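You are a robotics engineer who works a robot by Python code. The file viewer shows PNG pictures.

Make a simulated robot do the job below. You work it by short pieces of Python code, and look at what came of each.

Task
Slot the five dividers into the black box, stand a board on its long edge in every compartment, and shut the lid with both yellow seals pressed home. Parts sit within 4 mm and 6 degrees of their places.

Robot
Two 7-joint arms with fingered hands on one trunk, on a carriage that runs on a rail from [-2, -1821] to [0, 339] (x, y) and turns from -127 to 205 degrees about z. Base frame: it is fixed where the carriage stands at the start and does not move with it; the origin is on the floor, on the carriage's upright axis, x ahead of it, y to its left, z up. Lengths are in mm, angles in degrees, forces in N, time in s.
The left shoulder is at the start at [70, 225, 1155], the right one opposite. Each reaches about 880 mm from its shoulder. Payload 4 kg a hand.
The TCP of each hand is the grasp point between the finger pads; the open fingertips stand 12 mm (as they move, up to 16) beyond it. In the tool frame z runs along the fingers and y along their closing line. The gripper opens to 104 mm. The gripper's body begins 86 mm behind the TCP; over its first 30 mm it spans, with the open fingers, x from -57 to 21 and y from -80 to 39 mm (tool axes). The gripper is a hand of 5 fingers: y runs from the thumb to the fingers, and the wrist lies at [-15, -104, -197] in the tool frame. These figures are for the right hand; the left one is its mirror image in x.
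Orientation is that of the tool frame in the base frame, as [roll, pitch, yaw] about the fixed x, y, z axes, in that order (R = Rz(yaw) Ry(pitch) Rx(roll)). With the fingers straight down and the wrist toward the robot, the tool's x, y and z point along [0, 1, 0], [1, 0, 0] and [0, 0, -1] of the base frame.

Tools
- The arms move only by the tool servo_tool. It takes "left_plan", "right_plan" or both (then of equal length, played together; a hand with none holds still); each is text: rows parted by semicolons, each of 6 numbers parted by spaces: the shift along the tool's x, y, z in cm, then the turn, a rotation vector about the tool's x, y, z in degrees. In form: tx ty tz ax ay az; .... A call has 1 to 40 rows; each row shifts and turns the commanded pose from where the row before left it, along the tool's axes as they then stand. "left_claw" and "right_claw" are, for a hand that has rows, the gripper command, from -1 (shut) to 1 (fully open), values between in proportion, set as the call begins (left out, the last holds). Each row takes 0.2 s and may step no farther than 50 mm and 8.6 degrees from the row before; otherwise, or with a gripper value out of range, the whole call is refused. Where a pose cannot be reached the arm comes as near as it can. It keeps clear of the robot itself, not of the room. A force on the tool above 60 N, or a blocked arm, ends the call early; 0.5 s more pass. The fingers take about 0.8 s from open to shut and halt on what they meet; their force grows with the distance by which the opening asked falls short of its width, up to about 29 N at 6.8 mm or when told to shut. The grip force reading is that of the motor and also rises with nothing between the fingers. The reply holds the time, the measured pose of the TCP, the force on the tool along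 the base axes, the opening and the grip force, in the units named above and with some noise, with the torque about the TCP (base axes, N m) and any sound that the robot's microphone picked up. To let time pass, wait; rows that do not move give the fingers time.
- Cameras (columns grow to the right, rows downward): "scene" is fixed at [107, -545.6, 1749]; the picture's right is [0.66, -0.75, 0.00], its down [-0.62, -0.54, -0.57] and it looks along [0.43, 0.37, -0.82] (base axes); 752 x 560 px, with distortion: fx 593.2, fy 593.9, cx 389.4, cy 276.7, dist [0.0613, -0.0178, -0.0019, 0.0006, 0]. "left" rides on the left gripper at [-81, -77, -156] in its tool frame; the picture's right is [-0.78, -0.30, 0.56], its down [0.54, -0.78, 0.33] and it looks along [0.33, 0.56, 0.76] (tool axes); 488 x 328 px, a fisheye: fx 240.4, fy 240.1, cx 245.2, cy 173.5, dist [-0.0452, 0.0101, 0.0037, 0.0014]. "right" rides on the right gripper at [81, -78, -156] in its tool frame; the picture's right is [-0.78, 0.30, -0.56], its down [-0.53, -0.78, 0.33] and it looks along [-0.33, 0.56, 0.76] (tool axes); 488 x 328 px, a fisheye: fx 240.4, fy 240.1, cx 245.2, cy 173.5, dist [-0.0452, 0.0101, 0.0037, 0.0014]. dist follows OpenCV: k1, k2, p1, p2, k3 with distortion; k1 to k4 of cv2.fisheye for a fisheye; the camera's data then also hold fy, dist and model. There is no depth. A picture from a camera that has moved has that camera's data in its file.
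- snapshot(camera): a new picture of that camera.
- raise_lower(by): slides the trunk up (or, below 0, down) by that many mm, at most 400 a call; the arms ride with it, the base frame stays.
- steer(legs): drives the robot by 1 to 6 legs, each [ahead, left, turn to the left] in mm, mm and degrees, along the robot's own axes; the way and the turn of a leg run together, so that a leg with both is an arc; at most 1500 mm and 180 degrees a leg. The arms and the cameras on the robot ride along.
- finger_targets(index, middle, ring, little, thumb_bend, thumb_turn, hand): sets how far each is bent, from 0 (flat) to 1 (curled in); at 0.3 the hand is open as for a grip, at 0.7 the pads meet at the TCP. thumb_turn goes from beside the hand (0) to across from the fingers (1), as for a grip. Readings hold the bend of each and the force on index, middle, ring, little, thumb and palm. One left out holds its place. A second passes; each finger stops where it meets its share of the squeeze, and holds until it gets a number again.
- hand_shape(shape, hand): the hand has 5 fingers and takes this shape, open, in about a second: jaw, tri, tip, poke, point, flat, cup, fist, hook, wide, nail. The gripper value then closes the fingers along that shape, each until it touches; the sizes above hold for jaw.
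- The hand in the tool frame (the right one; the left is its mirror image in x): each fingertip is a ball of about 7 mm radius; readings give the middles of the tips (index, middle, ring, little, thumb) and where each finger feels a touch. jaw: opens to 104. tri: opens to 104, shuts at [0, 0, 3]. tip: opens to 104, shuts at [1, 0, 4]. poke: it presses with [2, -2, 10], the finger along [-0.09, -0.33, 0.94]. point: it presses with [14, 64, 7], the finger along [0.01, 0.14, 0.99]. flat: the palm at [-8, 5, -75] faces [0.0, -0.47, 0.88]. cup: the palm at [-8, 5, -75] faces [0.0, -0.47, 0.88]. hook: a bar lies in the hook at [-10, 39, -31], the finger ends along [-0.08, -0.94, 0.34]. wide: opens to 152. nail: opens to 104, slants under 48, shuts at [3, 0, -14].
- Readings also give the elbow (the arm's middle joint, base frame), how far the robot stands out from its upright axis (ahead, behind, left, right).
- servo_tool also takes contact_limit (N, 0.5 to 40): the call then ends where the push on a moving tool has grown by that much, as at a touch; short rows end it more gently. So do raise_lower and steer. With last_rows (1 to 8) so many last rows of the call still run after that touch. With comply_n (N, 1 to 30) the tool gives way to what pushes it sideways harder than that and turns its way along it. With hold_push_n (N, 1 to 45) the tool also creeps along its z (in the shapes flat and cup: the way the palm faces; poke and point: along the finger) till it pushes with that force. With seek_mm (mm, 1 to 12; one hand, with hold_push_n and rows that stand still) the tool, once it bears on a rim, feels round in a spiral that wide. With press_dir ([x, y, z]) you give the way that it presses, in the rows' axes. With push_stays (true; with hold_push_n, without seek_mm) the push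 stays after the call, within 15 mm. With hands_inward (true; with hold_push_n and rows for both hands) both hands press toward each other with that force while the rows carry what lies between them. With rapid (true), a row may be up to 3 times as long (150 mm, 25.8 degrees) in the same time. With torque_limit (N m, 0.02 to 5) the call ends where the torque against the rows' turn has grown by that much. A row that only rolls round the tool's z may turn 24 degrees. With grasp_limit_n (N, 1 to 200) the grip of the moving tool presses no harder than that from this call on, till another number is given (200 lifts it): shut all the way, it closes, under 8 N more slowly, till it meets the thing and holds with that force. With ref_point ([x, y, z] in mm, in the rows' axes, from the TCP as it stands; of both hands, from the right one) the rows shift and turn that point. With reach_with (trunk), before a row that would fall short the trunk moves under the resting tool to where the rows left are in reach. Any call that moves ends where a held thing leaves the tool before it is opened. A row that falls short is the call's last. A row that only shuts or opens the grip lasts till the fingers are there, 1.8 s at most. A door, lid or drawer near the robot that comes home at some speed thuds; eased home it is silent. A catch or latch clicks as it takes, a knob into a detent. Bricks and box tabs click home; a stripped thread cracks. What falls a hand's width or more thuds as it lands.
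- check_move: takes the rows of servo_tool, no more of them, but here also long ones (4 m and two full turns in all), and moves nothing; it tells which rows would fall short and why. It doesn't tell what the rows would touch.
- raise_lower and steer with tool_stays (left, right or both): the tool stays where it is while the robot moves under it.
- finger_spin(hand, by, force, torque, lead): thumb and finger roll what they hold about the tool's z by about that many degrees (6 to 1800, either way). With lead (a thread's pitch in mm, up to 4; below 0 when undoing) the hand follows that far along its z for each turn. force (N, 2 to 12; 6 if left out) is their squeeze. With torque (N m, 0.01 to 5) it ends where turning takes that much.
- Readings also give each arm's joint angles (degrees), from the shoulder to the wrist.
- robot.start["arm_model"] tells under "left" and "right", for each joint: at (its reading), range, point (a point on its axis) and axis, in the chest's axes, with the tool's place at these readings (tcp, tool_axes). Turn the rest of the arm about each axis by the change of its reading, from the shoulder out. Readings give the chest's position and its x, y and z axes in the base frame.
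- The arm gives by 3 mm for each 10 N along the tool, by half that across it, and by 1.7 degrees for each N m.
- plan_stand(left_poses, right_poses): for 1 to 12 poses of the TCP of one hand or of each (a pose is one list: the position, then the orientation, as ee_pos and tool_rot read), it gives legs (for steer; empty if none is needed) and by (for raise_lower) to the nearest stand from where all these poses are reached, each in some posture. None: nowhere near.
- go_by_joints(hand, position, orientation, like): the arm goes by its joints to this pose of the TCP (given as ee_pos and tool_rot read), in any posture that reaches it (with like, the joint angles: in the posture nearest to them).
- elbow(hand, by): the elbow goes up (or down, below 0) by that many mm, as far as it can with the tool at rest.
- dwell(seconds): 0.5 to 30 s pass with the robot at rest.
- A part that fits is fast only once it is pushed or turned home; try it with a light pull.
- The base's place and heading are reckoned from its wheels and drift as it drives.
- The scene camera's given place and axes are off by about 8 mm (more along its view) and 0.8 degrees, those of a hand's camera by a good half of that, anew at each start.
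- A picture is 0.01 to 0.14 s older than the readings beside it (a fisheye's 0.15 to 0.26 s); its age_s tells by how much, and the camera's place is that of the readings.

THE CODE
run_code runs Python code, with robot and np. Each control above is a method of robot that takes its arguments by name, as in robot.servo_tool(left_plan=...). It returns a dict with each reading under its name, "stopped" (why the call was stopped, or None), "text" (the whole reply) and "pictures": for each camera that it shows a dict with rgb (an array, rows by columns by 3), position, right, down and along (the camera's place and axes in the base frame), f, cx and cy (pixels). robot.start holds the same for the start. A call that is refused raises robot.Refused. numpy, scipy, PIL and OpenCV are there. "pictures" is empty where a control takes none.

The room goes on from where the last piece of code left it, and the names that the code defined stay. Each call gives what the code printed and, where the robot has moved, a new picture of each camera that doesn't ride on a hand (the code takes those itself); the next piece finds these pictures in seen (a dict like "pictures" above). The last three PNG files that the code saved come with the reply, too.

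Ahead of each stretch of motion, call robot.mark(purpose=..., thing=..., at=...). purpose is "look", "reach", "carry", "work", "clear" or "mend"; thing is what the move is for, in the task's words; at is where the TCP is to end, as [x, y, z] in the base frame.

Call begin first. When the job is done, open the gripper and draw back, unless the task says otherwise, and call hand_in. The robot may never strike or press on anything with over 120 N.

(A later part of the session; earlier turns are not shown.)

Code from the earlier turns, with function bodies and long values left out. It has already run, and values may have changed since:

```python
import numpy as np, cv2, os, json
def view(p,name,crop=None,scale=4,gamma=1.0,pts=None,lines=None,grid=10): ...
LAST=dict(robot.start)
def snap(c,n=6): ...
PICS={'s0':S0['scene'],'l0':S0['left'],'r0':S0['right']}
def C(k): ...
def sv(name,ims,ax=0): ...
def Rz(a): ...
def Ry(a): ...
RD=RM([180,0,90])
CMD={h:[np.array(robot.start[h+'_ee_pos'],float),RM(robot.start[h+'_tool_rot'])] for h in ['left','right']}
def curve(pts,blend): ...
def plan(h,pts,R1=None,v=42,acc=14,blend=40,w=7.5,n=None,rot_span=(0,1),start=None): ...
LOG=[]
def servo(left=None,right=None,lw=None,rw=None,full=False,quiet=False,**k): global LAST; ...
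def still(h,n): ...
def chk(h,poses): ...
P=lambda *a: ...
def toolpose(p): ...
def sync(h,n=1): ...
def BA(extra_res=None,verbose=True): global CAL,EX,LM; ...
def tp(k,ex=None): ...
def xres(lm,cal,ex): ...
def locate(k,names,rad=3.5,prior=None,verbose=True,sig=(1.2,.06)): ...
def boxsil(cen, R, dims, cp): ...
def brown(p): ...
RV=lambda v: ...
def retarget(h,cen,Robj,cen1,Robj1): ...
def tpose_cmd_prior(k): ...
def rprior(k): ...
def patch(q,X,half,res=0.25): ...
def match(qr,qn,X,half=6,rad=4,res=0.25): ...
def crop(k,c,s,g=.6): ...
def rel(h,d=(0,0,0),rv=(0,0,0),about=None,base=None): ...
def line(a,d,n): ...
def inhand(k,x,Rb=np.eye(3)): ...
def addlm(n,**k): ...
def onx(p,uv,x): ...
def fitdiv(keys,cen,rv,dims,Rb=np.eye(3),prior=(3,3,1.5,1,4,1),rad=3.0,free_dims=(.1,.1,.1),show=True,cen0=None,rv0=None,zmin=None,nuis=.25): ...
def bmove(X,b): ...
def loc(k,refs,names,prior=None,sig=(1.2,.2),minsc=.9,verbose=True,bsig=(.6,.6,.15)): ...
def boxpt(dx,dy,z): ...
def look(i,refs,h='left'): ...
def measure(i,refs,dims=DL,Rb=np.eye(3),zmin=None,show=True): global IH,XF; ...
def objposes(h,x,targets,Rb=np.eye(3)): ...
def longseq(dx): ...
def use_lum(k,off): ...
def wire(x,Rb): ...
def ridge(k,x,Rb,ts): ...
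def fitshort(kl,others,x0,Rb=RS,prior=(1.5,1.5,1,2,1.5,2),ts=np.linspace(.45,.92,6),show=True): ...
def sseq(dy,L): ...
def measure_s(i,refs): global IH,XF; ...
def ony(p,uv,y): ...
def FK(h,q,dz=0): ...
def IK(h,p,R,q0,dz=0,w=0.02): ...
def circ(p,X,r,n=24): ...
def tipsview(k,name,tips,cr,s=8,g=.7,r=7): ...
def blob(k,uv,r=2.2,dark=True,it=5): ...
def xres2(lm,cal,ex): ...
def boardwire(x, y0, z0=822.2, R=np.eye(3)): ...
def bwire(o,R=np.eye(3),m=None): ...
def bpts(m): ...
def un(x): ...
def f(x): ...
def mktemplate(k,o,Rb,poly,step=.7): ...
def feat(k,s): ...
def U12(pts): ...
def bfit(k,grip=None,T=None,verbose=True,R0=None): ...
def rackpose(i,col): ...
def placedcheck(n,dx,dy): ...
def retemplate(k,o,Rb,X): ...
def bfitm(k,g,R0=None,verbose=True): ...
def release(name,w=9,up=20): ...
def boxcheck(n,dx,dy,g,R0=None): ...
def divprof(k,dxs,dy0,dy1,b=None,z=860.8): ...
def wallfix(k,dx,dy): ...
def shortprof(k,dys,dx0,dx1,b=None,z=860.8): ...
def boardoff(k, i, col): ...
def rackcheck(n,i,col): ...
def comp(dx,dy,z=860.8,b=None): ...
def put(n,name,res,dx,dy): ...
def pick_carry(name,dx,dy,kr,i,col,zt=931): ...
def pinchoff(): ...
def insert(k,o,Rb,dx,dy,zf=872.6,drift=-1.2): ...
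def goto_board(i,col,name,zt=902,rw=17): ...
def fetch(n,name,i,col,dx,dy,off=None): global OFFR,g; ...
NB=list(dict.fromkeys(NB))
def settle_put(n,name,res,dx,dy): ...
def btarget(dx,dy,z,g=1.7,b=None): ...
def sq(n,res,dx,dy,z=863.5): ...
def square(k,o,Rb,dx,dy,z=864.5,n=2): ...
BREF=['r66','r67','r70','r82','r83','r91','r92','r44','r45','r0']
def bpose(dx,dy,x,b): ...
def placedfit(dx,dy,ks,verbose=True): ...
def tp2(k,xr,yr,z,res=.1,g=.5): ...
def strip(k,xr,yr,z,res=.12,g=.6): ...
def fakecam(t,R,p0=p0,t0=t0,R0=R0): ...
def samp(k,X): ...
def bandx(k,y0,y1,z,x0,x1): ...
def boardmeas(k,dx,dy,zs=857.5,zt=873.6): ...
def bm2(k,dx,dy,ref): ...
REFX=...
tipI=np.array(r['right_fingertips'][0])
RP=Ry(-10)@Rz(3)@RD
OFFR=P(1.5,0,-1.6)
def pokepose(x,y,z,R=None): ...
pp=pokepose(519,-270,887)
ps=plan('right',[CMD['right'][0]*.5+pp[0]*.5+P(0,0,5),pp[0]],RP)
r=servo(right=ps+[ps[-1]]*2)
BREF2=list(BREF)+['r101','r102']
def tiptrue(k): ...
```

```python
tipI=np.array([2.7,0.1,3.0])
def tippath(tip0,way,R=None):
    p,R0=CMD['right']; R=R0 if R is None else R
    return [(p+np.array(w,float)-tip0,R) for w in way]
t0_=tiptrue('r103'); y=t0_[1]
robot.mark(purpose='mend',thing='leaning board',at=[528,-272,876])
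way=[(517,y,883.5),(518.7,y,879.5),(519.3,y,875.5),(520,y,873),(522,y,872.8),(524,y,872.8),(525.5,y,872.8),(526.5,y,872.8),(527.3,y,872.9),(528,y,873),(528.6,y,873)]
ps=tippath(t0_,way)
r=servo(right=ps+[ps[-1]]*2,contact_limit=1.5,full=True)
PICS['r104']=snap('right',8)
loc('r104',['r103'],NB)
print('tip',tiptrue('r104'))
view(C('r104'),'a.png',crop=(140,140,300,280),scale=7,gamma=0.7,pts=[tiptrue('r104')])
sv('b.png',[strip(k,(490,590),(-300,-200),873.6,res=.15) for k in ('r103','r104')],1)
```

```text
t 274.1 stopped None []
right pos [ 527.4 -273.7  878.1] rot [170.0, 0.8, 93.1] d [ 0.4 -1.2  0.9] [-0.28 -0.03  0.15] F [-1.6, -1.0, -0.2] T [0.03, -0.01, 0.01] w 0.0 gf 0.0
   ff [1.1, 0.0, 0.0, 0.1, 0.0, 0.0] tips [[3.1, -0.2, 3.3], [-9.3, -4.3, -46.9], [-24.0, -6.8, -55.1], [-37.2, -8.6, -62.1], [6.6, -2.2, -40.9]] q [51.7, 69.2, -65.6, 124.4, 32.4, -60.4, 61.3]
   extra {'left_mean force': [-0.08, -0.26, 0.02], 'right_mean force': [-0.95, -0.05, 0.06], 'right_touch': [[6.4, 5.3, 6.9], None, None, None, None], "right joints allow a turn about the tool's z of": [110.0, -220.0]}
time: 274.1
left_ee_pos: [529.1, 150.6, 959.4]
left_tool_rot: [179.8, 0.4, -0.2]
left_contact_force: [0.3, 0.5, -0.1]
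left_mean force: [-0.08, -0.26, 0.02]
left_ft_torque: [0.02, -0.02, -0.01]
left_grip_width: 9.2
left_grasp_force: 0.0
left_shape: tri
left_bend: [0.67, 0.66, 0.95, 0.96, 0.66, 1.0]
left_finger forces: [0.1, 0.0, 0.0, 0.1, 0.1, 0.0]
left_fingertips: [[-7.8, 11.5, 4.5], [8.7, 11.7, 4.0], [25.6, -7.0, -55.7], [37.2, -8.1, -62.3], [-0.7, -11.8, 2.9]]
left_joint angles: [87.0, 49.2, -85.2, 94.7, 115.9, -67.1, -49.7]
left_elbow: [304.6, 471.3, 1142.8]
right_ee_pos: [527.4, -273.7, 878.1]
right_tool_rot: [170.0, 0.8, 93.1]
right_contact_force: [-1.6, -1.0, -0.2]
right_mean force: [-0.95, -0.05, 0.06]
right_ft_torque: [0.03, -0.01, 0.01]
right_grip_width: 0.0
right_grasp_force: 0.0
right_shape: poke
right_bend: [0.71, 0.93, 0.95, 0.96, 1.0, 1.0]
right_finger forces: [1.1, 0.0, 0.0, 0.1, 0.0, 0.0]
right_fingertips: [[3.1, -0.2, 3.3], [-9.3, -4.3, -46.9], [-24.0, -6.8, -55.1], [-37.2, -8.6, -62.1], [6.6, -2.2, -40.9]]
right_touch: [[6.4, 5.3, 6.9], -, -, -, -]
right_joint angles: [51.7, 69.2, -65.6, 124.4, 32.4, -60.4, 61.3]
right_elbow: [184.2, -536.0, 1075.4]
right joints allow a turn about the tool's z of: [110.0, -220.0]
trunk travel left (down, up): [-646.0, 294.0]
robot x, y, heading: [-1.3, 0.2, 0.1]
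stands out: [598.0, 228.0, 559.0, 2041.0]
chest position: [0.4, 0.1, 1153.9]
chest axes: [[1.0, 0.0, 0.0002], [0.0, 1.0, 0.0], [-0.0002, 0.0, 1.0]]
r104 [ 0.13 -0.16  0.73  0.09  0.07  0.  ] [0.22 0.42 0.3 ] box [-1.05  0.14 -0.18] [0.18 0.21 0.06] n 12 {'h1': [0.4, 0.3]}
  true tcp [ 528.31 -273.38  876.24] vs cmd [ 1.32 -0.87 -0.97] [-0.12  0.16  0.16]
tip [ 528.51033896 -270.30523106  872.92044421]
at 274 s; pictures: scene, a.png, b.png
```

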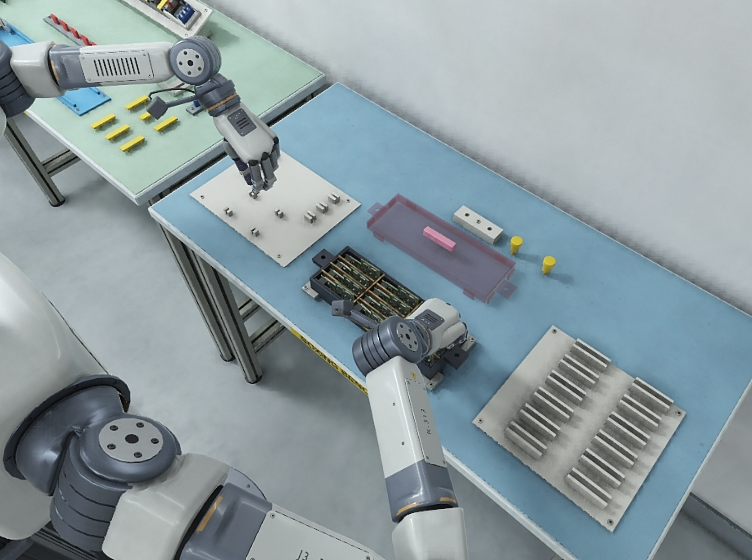

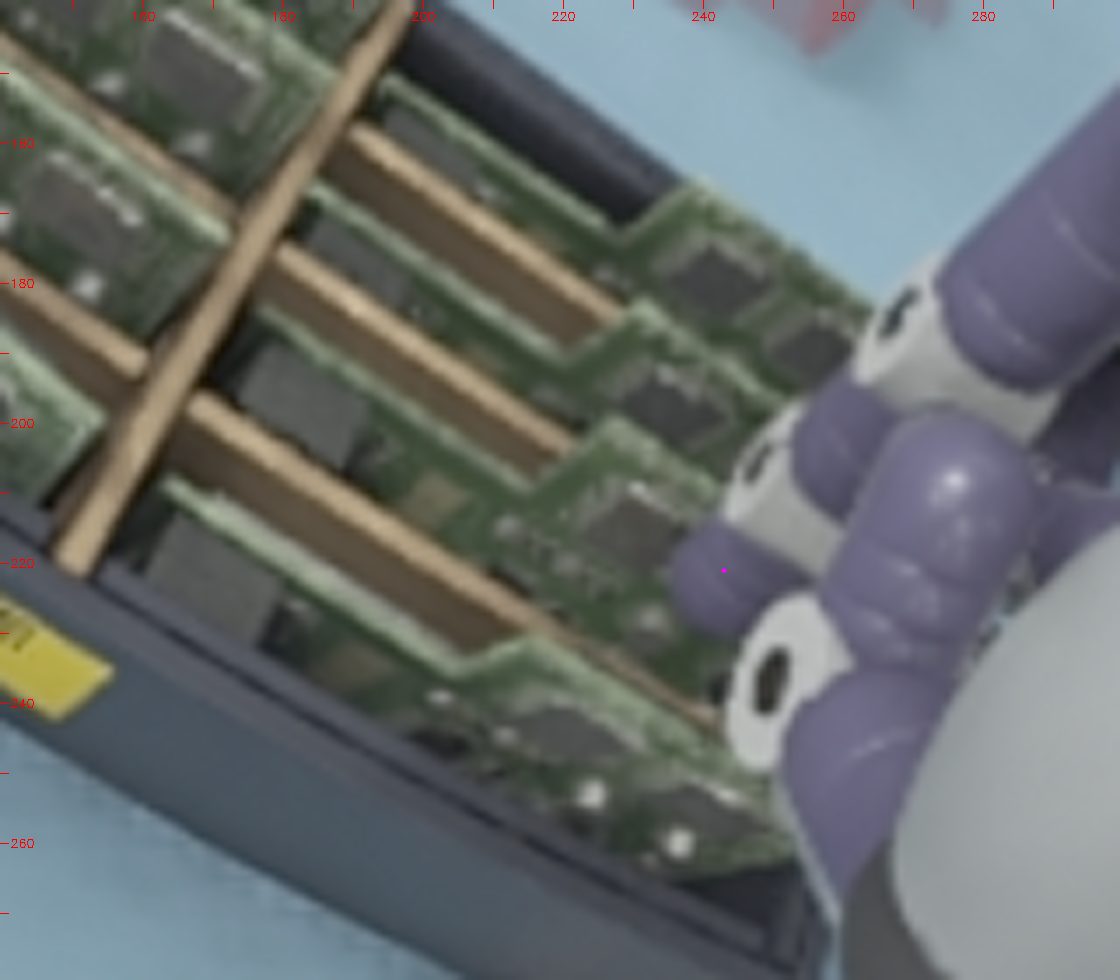

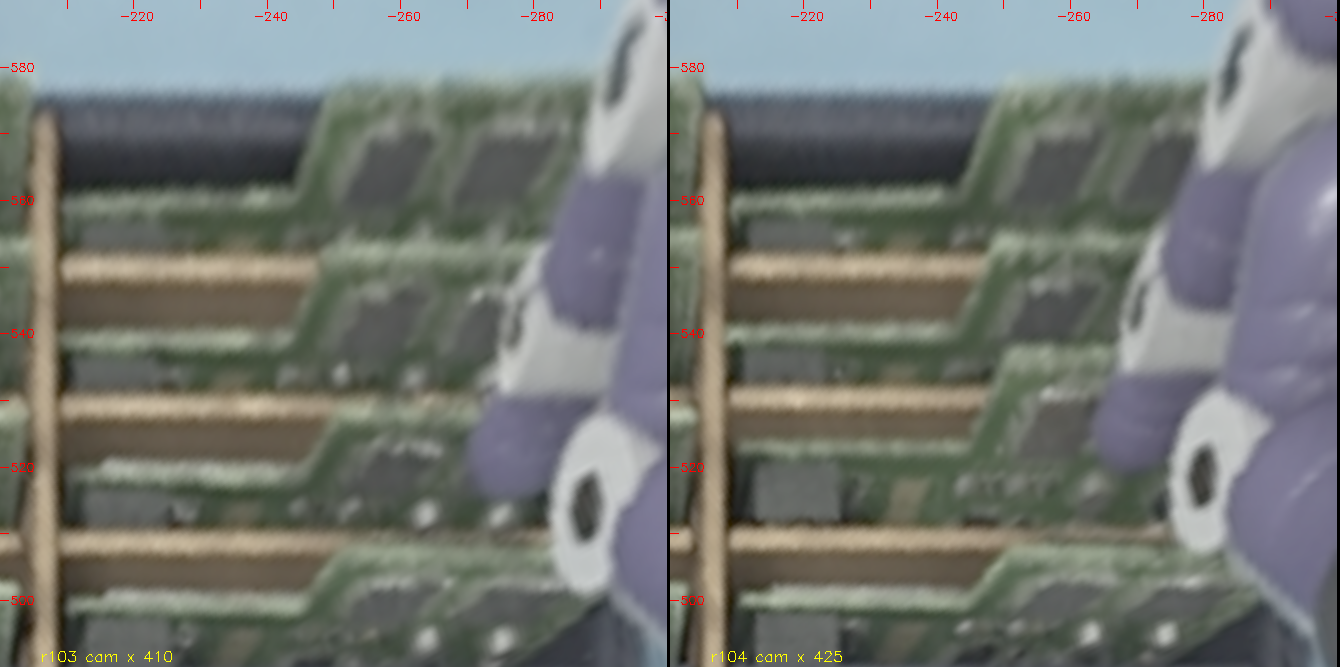

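```python
t0_=tiptrue('r104'); y=t0_[1]
robot.mark(purpose='clear',thing='leaning board',at=[520,-273,891])
way=[(527,y,873),(524.5,y,873.5),(522,y,875.5),(520.5,y,880),(520,y,886)]
ps=tippath(t0_,way)
r=servo(right=ps+[ps[-1]]*2)
PICS['r105']=snap('right',8)
loc('r105',['r103'],NB)
print('tip',tiptrue('r105'))
def bm3(k,dx,dy,ref,segt=((41,46),(46,51),(51,55)),w=3.0):
    c=boxpt(dx,dy,0); y=c[1]+41.5
    seg=((3,11),(12,20),(21,29))+tuple(segt)
    xs=np.array([bandx(k,y-a,y-b,857.5 if i<3 else 873.6,ref[i]-w,ref[i]+w)[0] for i,(a,b) in enumerate(seg)])
    ys=np.array([np.mean(s) for s in seg]); A=np.c_[np.ones(6),ys,[0,0,0,1,1,1]]
    co=np.linalg.lstsq(A,xs,rcond=None)[0]
    print(k,(dx,dy),xs.round(1),'yaw %.1f lean %.1f res %.2f'%(np.degrees(co[1]),np.degrees(np.arctan(co[2]/16.1)),np.abs(A@co-xs).max()))
bm3('r103',-11,-91,[530]*3+[528]*3); bm3('r104',-11,-91,[533]*3+[536]*3); bm3('r105',-11,-91,[531]*3+[532]*3,w=5)
bm3('r105',11,-91,[552]*6); bm3('r103',11,-91,[552]*6)
sv('b.png',[strip(k,(490,590),(-300,-200),873.6,res=.15) for k in ('r103','r105')],1)
```

```text
t 275.9 stopped None []
right pos [ 519.8 -273.8  889.7] rot [170.0, 0.8, 93.1] d [ 1.3 -1.3 -0.6] [-0.28 -0.03  0.15] F [0.1, -0.7, 0.3] T [0.0, 0.0, -0.01] w 0.0 gf 0.1
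   ff [0.1, 0.0, 0.0, 0.0, 0.0, 0.0] tips [[2.5, -0.1, 2.9], [-9.3, -4.3, -46.9], [-24.0, -6.8, -55.1], [-37.2, -8.6, -62.1], [6.6, -2.2, -40.9]] q [52.3, 70.6, -64.7, 126.7, 33.9, -61.7, 61.2]
   extra {'left_mean force': [0.34, -0.28, -0.03], 'right_mean force': [-0.41, -0.28, 0.03], "right joints allow a turn about the tool's z of": [110.0, -220.0]}
r105 [ 0.22 -0.97  0.18  0.07 -0.1  -0.01] [0.25 0.42 0.3 ] box [-1.18  0.1  -0.22] [0.2  0.2  0.06] n 12 {'bFL': [0.6, 1.7]}
  true tcp [ 519.98 -273.8   888.6 ] vs cmd [ 1.5  -1.28 -1.69] [-0.15  0.08  0.15]
tip [ 520.24878586 -271.31081861  885.69556323]
r103 (-11, -91) [530.  529.7 529.4 527.8 527.6 527.3] yaw -2.0 lean -3.4 res 0.05
r104 (-11, -91) [533.7 533.7 532.3 536.4 536.6 537.2] yaw -2.6 lean 17.0 res 0.67
r105 (-11, -91) [532.8 532.9 530.9 535.2 535.5 535.4] yaw -4.5 lean 19.4 res 0.69
r105 (11, -91) [551.9 551.8 551.6 552.  552.  552.5] yaw -0.1 lean 1.6 res 0.36
r103 (11, -91) [551.8 551.8 551.9 552.1 552.3 552.2] yaw 0.4 lean 0.6 res 0.08
at 276 s; pictures: scene, b.png
```

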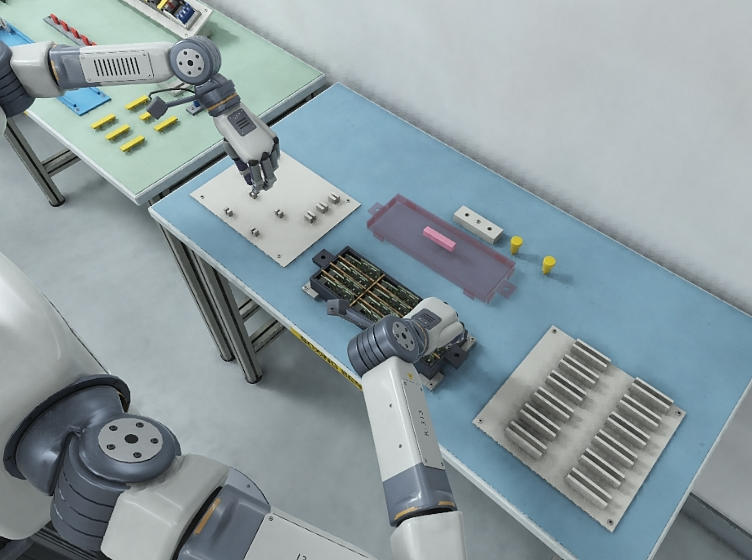

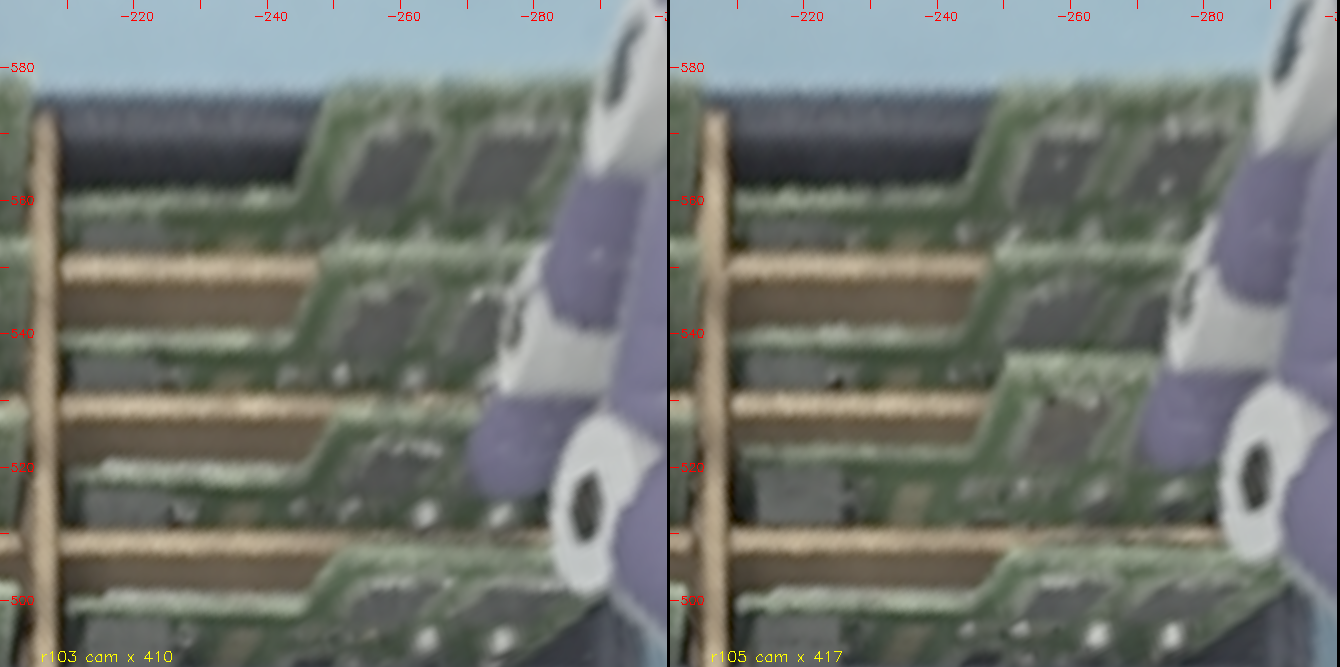

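```python
t0_=tiptrue('r105'); y=t0_[1]
robot.mark(purpose='mend',thing='leaning board',at=[537,-273,881])
way=[(529,y,886.5),(540,y,886),(544,y,883),(543.7,y,879.5),(542.3,y,878),(540.5,y,877.8),(538.7,y,877.8),(537.3,y,877.8),(537.3,y,878),(537.5,y,882),(534,y,887),(522,y,888),(508,y,888),(499,y,887),(497,y,886)]
ps=tippath(t0_,way)
r=servo(right=ps+[ps[-1]]*2,contact_limit=2)
PICS['r106']=snap('right',8)
loc('r106',['r103'],NB)
print('tip',tiptrue('r106'))
bm3('r106',-11,-91,[530]*3+[531]*3,w=4); bm3('r106',11,-91,[552]*6); bm3('r106',-33,-91,[508]*3+[506.5]*3)
sv('b.png',[strip(k,(490,590),(-300,-200),873.6,res=.15) for k in ('r103','r106')],1)
```

```text
t 280.7 stopped None []
right pos [ 495.5 -273.6  891.2] rot [170.1, 0.8, 93.1] d [ 0.3 -1.1  0.6] [-0.28  0.07  0.14] F [0.6, -0.1, -0.5] T [-0.01, -0.01, 0.01] w 0.0 gf 0.0
   ff [0.1, 0.1, 0.0, 0.0, 0.0, 0.0] tips [[2.5, -0.1, 2.9], [-9.3, -4.3, -46.9], [-24.0, -6.8, -55.1], [-37.2, -8.6, -62.1], [6.6, -2.2, -40.9]] q [53.3, 74.0, -66.8, 131.4, 33.2, -62.0, 64.1]
   extra {'left_mean force': [-0.16, 0.0, 0.06], 'right_mean force': [0.37, 0.24, -0.18], "right joints allow a turn about the tool's z of": [100.0, -230.0]}
r106 [ 0.23 -0.65  0.48  0.05 -0.11  0.01] [0.21 0.43 0.24] box [-0.89 -0.45 -0.05] [0.27 0.33 0.12] n 12 {'labR': [1.5, -0.1], 'kNR': [0.2, 0.4], 'kNRc': [-0.1, 0.5]}
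  true tcp [ 496.62 -273.86  889.95] vs cmd [ 1.39 -1.34 -0.64] [-0.15  0.15  0.16]
tip [ 496.88268523 -271.37547181  887.05144281]
r106 (-11, -91) [530.4 530.1 529.8 530.3 530.4 530.3] yaw -1.3 lean 3.4 res 0.17
r106 (11, -91) [551.9 551.6 550.9 552.4 553.  552.4] yaw -2.5 lean 9.0 res 0.42
r106 (-33, -91) [508.7 508.4 508.2 507.2 507.2 507. ] yaw -1.4 lean -1.8 res 0.10
at 281 s; pictures: scene, b.png
```

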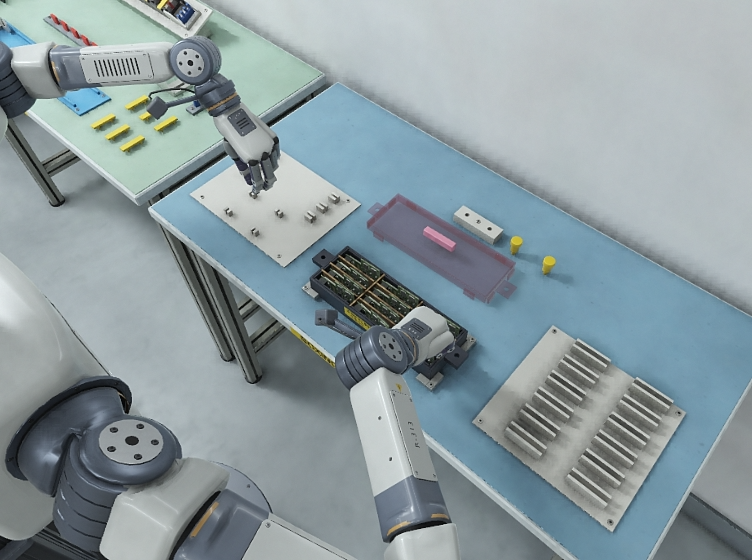

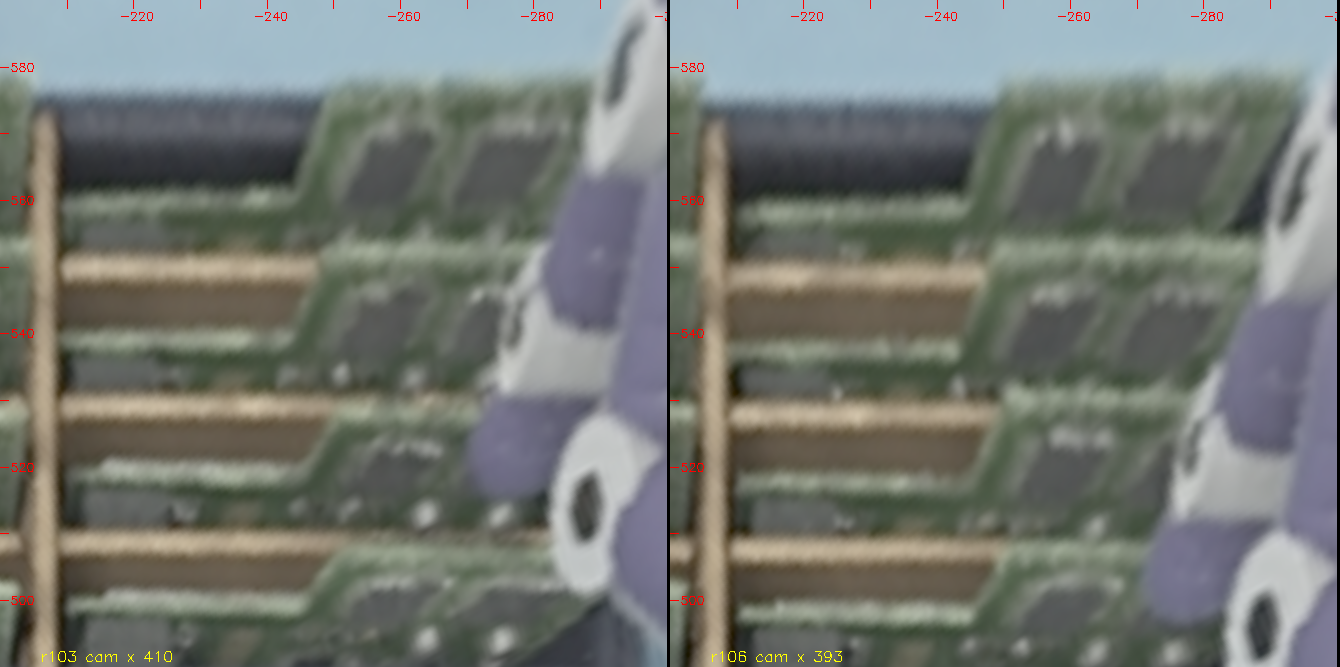

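```python
def loopway(xe,xd,y):
    # xe entry x of the fingertip, xd centre of the far divider
    s=xd-539.3
    w=[((xe-.5),y,882),(xe,y,877.5),(xe+.3,y,874),(xe+2,y,872.8)]
    x=xe+4.5
    while x<525.4+s: w.append((x,y,872.8)); x+=2.5
    w+=[(526+s,y,872.8),(527.3+s,y,872.9),(528.1+s,y,873),(528.6+s,y,873),(528.6+s,y,873),(526.5+s,y,874.5),(525.5+s,y,879.5),(529+s,y,885.5),(538+s,y,886),(543.5+s,y,883.5),(543.5+s,y,879.8),(542.3+s,y,878),(540.5+s,y,877.8),(538.7+s,y,877.8),(537.3+s,y,877.8),(537.3+s,y,878),(537.5+s,y,882)]
    return w
def withtravel(tip0,way,nxt):
    ps=tippath(tip0,way); end=tippath(tip0,[nxt])[0]; a=ps[-1]
    mid=[a[0]+P(0,0,7),end[0]+P(0,0,3),end[0]]
    ps2=plan('right',mid,end[1],start=a,blend=8,acc=11)
    return ps+ps2
t0_=tiptrue('r106'); y=t0_[1]
robot.mark(purpose='mend',thing='leaning board',at=[507,-273,876])
ps=withtravel(t0_,loopway(498.2,517.6,y),(518.5,-179,886))
r=servo(right=ps+[ps[-1]]*2,contact_limit=3)
PICS['r107']=snap('right',8)
loc('r107',['r103','r106','r71','r68'],NB)
print('tip',tiptrue('r107'))
view(C('r107'),'a.png',scale=3,gamma=0.7,pts=[tiptrue('r107')])
sv('b.png',[strip(k,(480,600),(-315,-10),873.6,res=.2) for k in ('r106','r107')],0)
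```

```text
t 289.9 stopped None []
right pos [ 517.9 -181.1  889.1] rot [170.1, 0.8, 93.1] d [ 1.1 -1.  -0.4] [-0.28  0.07  0.14] F [0.3, 0.0, -0.1] T [0.02, 0.0, -0.04] w 0.0 gf 0.0
   ff [0.0, 0.0, 0.0, 0.0, 0.1, 0.0] tips [[2.7, 0.9, 3.6], [-9.3, -4.3, -46.9], [-24.0, -6.8, -55.1], [-37.2, -8.6, -62.1], [6.6, -2.2, -40.9]] q [56.8, 54.7, -69.5, 128.2, 27.5, -77.3, 68.6]
   extra {'left_mean force': [-0.06, 0.11, -0.28], 'right_mean force': [0.44, 0.16, 0.47], "right joints allow a turn about the tool's z of": [100.0, -240.0]}
r107 [ 0.31  0.39  0.2  -0.01 -0.02 -0.14] [0.17 0.36 0.21] box [-0.92  0.01 -0.05] [0.16 0.17 0.05] n 16 {'h2': [0.4, 0.5]}
  true tcp [ 518.93 -179.87  888.26] vs cmd [ 2.08  0.27 -1.28] [-0.21  0.21  0.05]
tip [ 520.28583045 -177.13930626  884.83463019]
at 290 s; pictures: scene, a.png, b.png
```

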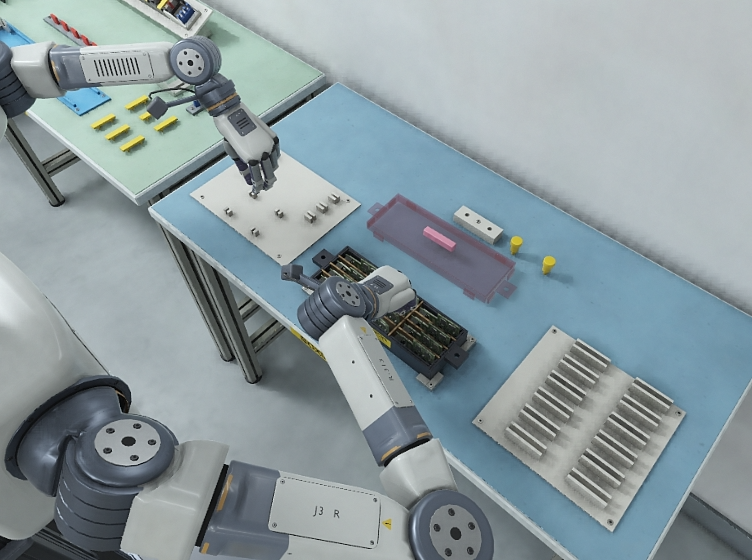

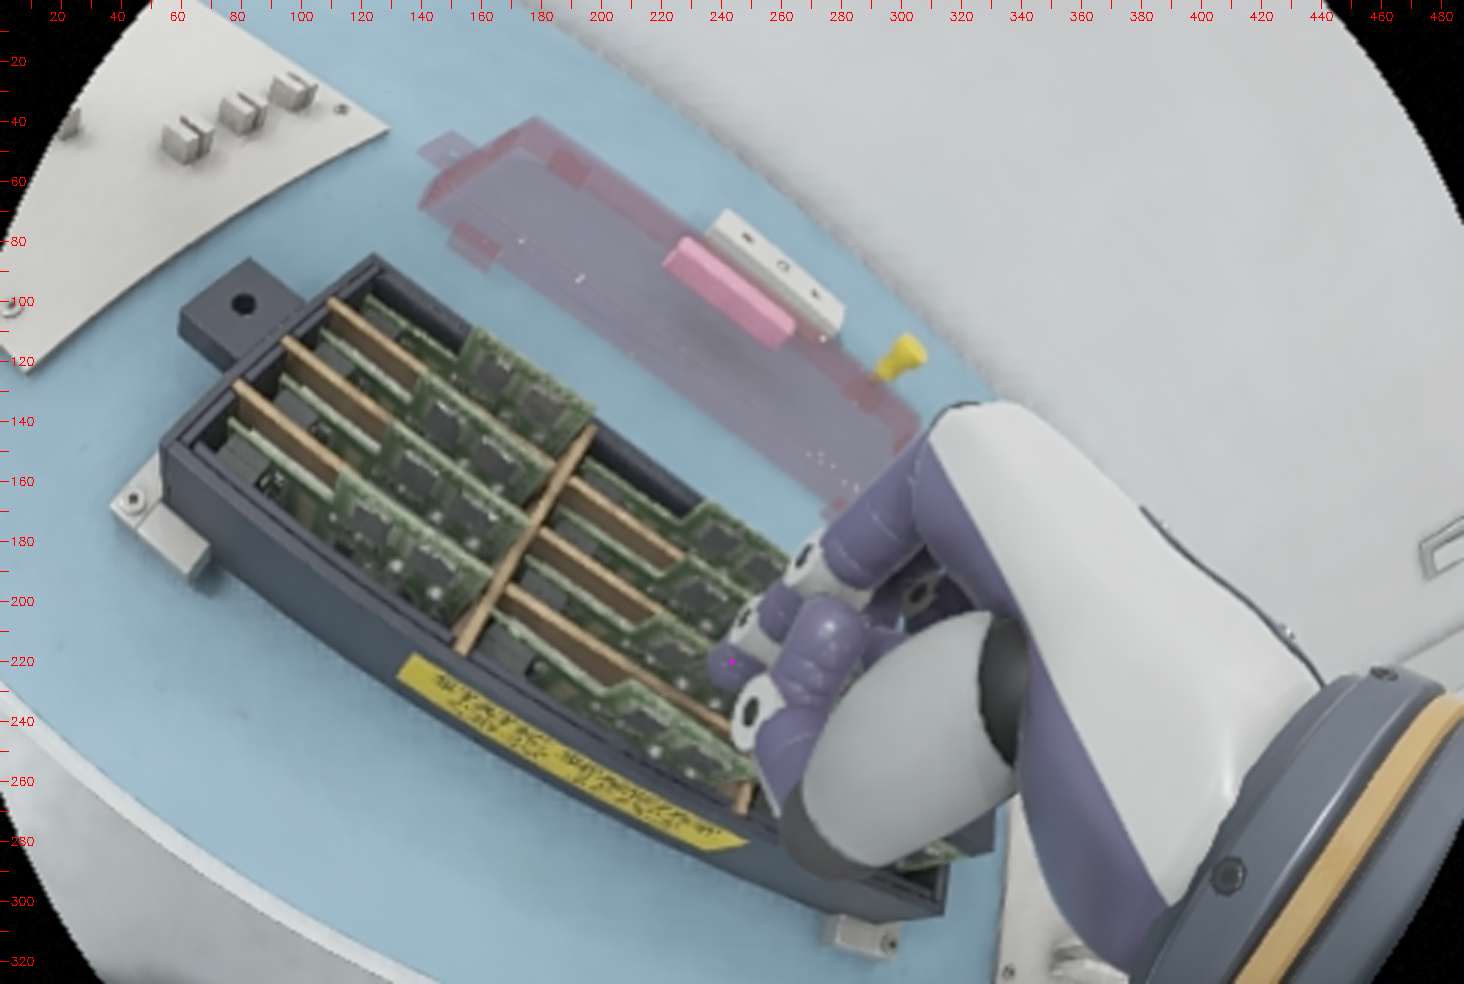

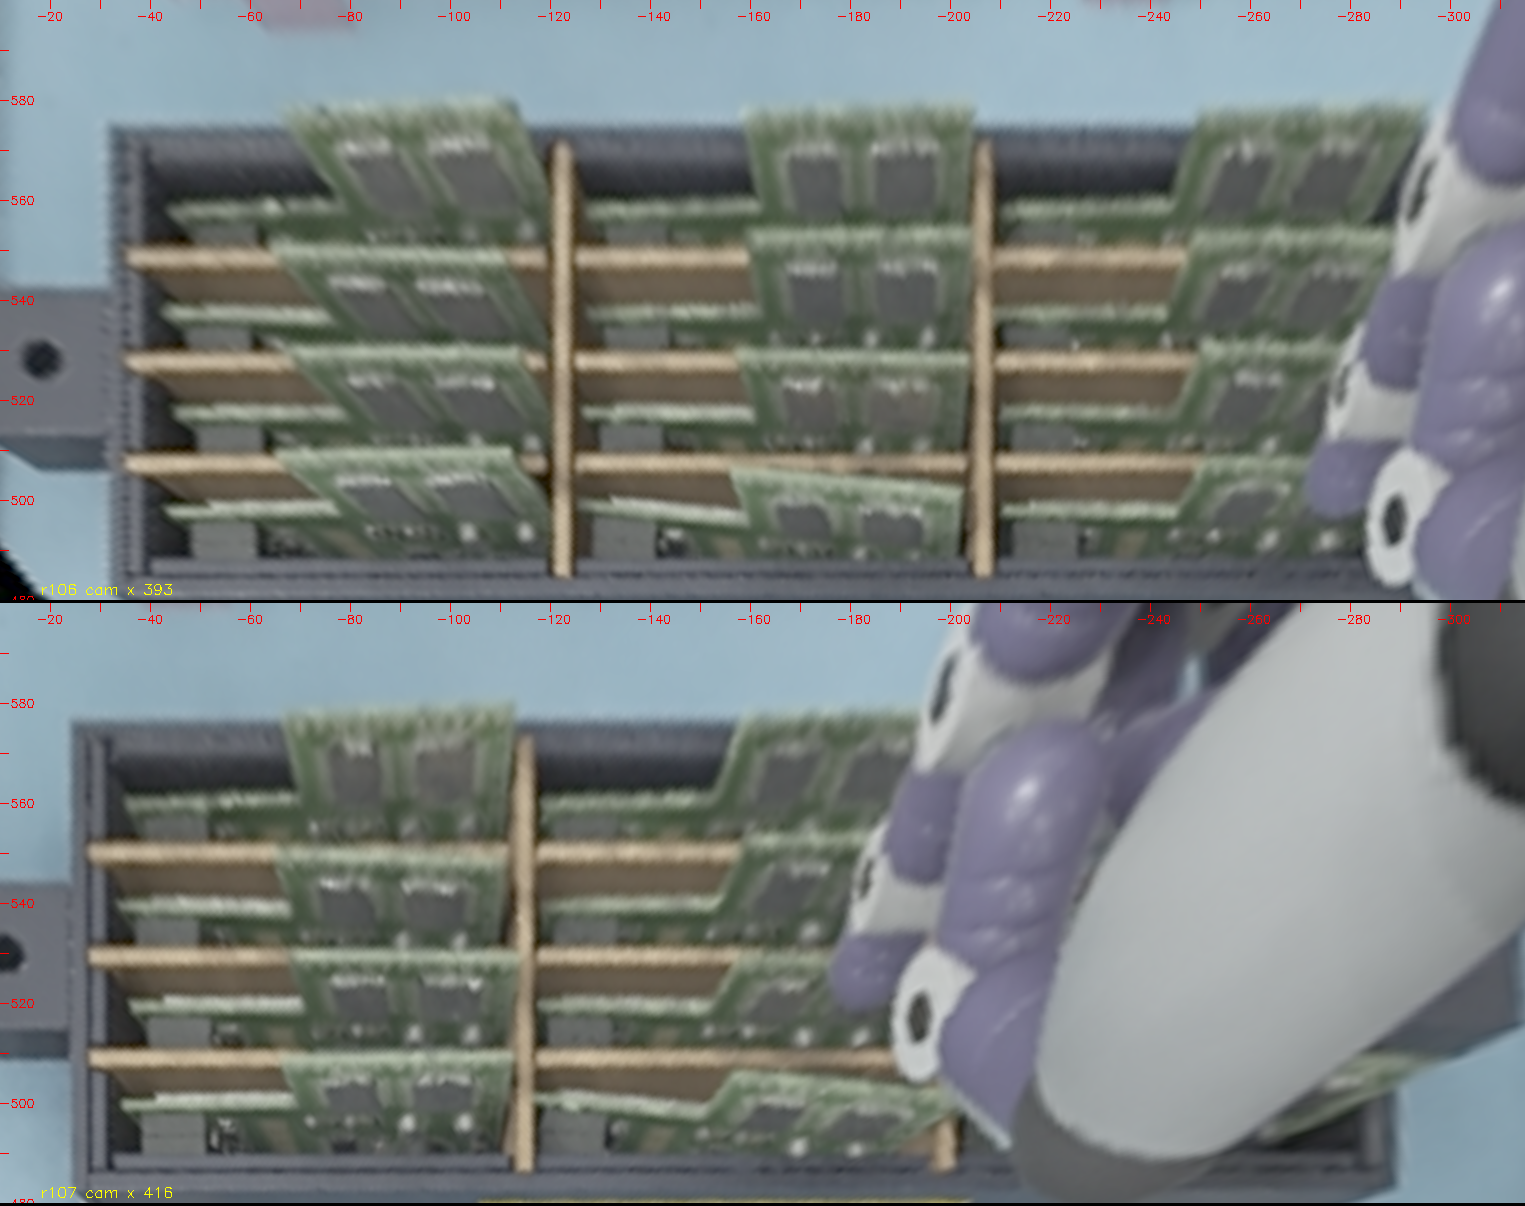

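```python
def tiptrue(k):
    t,R=tp(k); return t+R@P(2.7,0.1,3.05)
t0_=tiptrue('r107'); print(t0_); y=-178.5
robot.mark(purpose='mend',thing='leaning board',at=[528,-181,876])
ps=withtravel(t0_,loopway(519.2,539.3,y),(493.5,-179,885))
r=servo(right=ps+[ps[-1]]*2,contact_limit=3)
PICS['r108']=snap('right',8)
loc('r108',['r107'],NB)
print('tip',tiptrue('r108'))
for k in ('r107','r108'):
    bm3(k,-11,0,[530]*3+[530]*3,w=4); bm3(k,11,0,[552]*6); bm3(k,-33,0,[508]*3+[504]*3)
sv('b.png',[strip(k,(480,600),(-315,-10),873.6,res=.2) for k in ('r107','r108')],0)
```

```text
[ 519.40504453 -177.18045242  885.24086061]
t 297.1 stopped None []
right pos [ 491.9 -183.3  888.5] rot [170.1, 0.8, 93.1] d [ 1.  -1.3 -0.8] [-0.28  0.07  0.14] F [0.3, 0.4, 0.4] T [0.03, 0.02, 0.0] w 0.0 gf 0.0
   ff [0.0, 0.0, 0.2, 0.1, 0.0, 0.1] tips [[2.2, 1.4, 2.7], [-9.3, -4.3, -46.9], [-24.0, -6.8, -55.1], [-37.2, -8.6, -62.1], [6.6, -2.2, -40.9]] q [55.1, 57.1, -69.6, 133.2, 26.0, -78.9, 70.7]
   extra {'left_mean force': [-0.09, -0.3, 0.39], 'right_mean force': [-0.38, -0.17, -0.17], "right joints allow a turn about the tool's z of": [40.0, -240.0]}
r108 [-0.1   0.38  0.79  0.1   0.1  -0.02] [0.22 0.45 0.28] box [-0.82 -0.27  0.06] [0.24 0.22 0.08] n 13 {'boxNL': [0.9, -0.2], 'labR': [1.9, 0.1], 'kNLe': [0.1, -0.5], 'boxNR': [0.0, -1.0]}
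  true tcp [ 492.52 -182.67  888.26] vs cmd [ 1.58 -0.71 -1.04] [-0.13  0.19  0.1 ]
tip [ 492.99260285 -179.97348468  885.24469308]
r107 (-11, 0) [530.1 529.7 529.5 528.5 528.3 528.5] yaw -1.5 lean -1.9 res 0.18
r107 (11, 0) [552.1 552.2 552.3 552.6 552.5 552.7] yaw 0.7 lean 0.1 res 0.10
r107 (-33, 0) [508.9 507.9 507.  504.4 504.  502.8] yaw -6.7 lean -1.6 res 0.36
r108 (-11, 0) [530.2 530.  529.6 530.8 530.7 530.3] yaw -2.2 lean 6.7 res 0.13
r108 (11, 0) [552.  552.1 552.1 552.9 553.2 553.2] yaw 0.6 lean 2.5 res 0.16
r108 (-33, 0) [509.1 507.8 506.8 504.6 503.9 503.5] yaw -7.2 lean 0.6 res 0.10
at 297 s; pictures: scene, b.png
```

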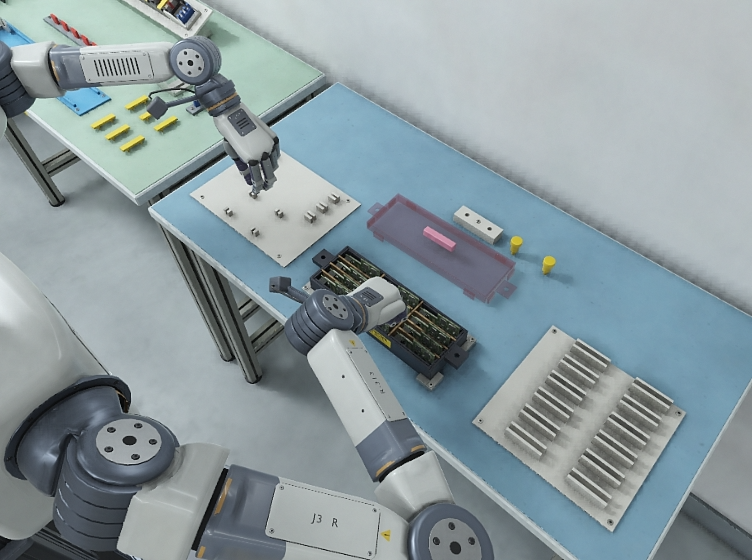

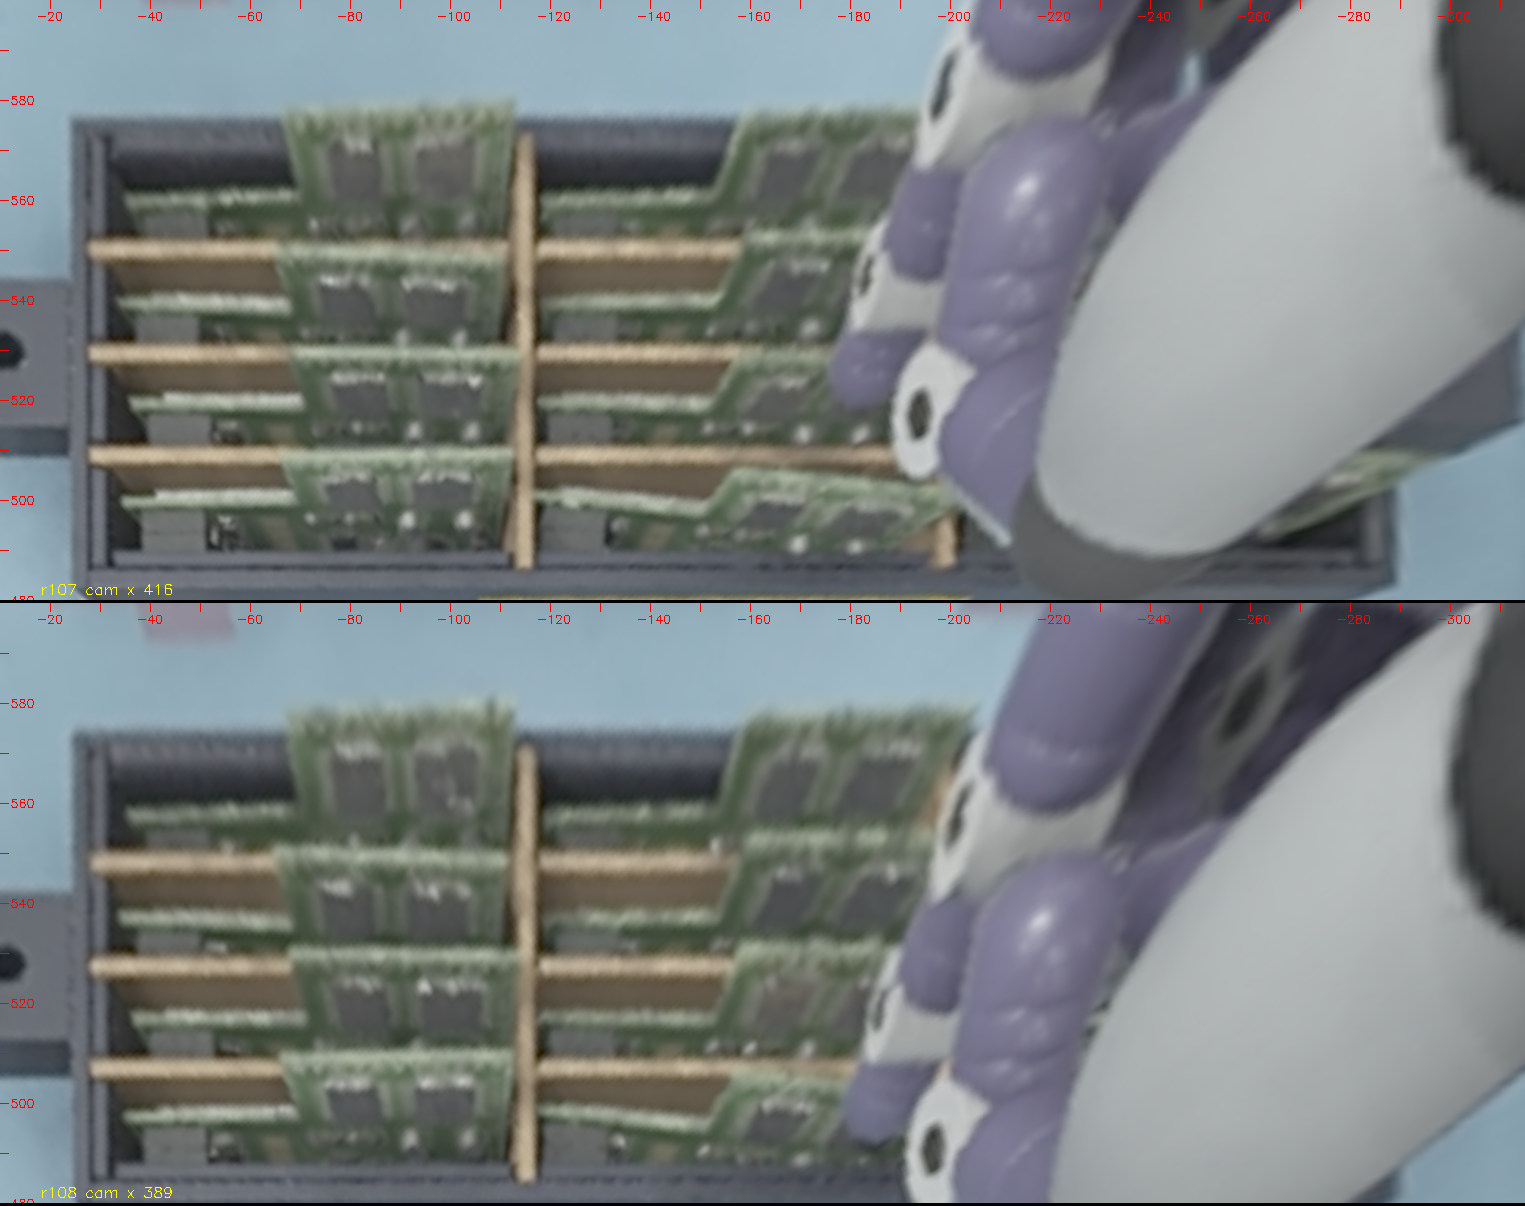

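```python
t0_=tiptrue('r108'); y=-184
robot.mark(purpose='mend',thing='skewed board',at=[507,-186,876])
w=loopway(494.0,517.6,y); w[0]=(493.5,-182.5,881.5)
ps=tippath(t0_,w+[(516.5,y,886)])
r=servo(right=ps+[ps[-1]]*2,contact_limit=3)
PICS['r109']=snap('right',8)
loc('r109',['r107','r108'],NB)
print('tip',tiptrue('r109'))
for k in ('r109',):
    bm3(k,-11,0,[530]*3+[530]*3,w=4); bm3(k,11,0,[552]*6); bm3(k,-33,0,[508]*3+[508]*3,w=4,segt=((41,49),(49,57),(57,65)))
sv('b.png',[strip(k,(480,600),(-315,-10),873.6,res=.2) for k in ('r107','r109')],0)
```

```text
t 302.9 stopped None []
right pos [ 514.5 -187.   886.4] rot [170.1, 0.8, 93.2] d [ 0.1 -1.  -3.7] [-0.28  0.07  0.24] F [0.4, 0.1, 0.4] T [0.01, 0.02, -0.02] w 0.0 gf 0.2
   ff [0.0, 0.0, 0.0, 0.1, 0.1, 0.0] tips [[2.2, 1.4, 2.7], [-9.3, -4.3, -46.9], [-24.0, -6.8, -55.1], [-37.2, -8.6, -62.1], [6.6, -2.2, -40.9]] q [55.5, 55.9, -68.3, 128.9, 27.5, -76.8, 68.0]
   extra {'left_mean force': [-0.16, -0.32, 0.4], 'right_mean force': [-0.25, -0.19, -0.51], "right joints allow a turn about the tool's z of": [100.0, -240.0]}
r109 [ 1.06 -0.01  1.67  0.03  0.07 -0.03] [0.19 0.35 0.19] box [-0.97 -0.17 -0.  ] [0.15 0.17 0.05] n 18 {'bNL': [-0.1, 0.4], 'bFL': [-0.3, -0.5], 'bcFL': [-0.3, -0.6]}
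  true tcp [ 515.26 -185.29  888.18] vs cmd [ 0.81  0.69 -1.88] [-0.13  0.17  0.2 ]
tip [ 515.72974332 -182.59605235  885.16077594]
r109 (-11, 0) [530.2 529.9 529.6 530.4 530.6 530.3] yaw -1.8 lean 5.3 res 0.16
r109 (11, 0) [552.2 552.3 552.  552.8 552.7 552.8] yaw -0.5 lean 3.0 res 0.10
r109 (-33, 0) [508.6 508.3 508.  508.  508.  507.9] yaw -1.3 lean 1.9 res 0.13
at 303 s; pictures: scene, b.png
```

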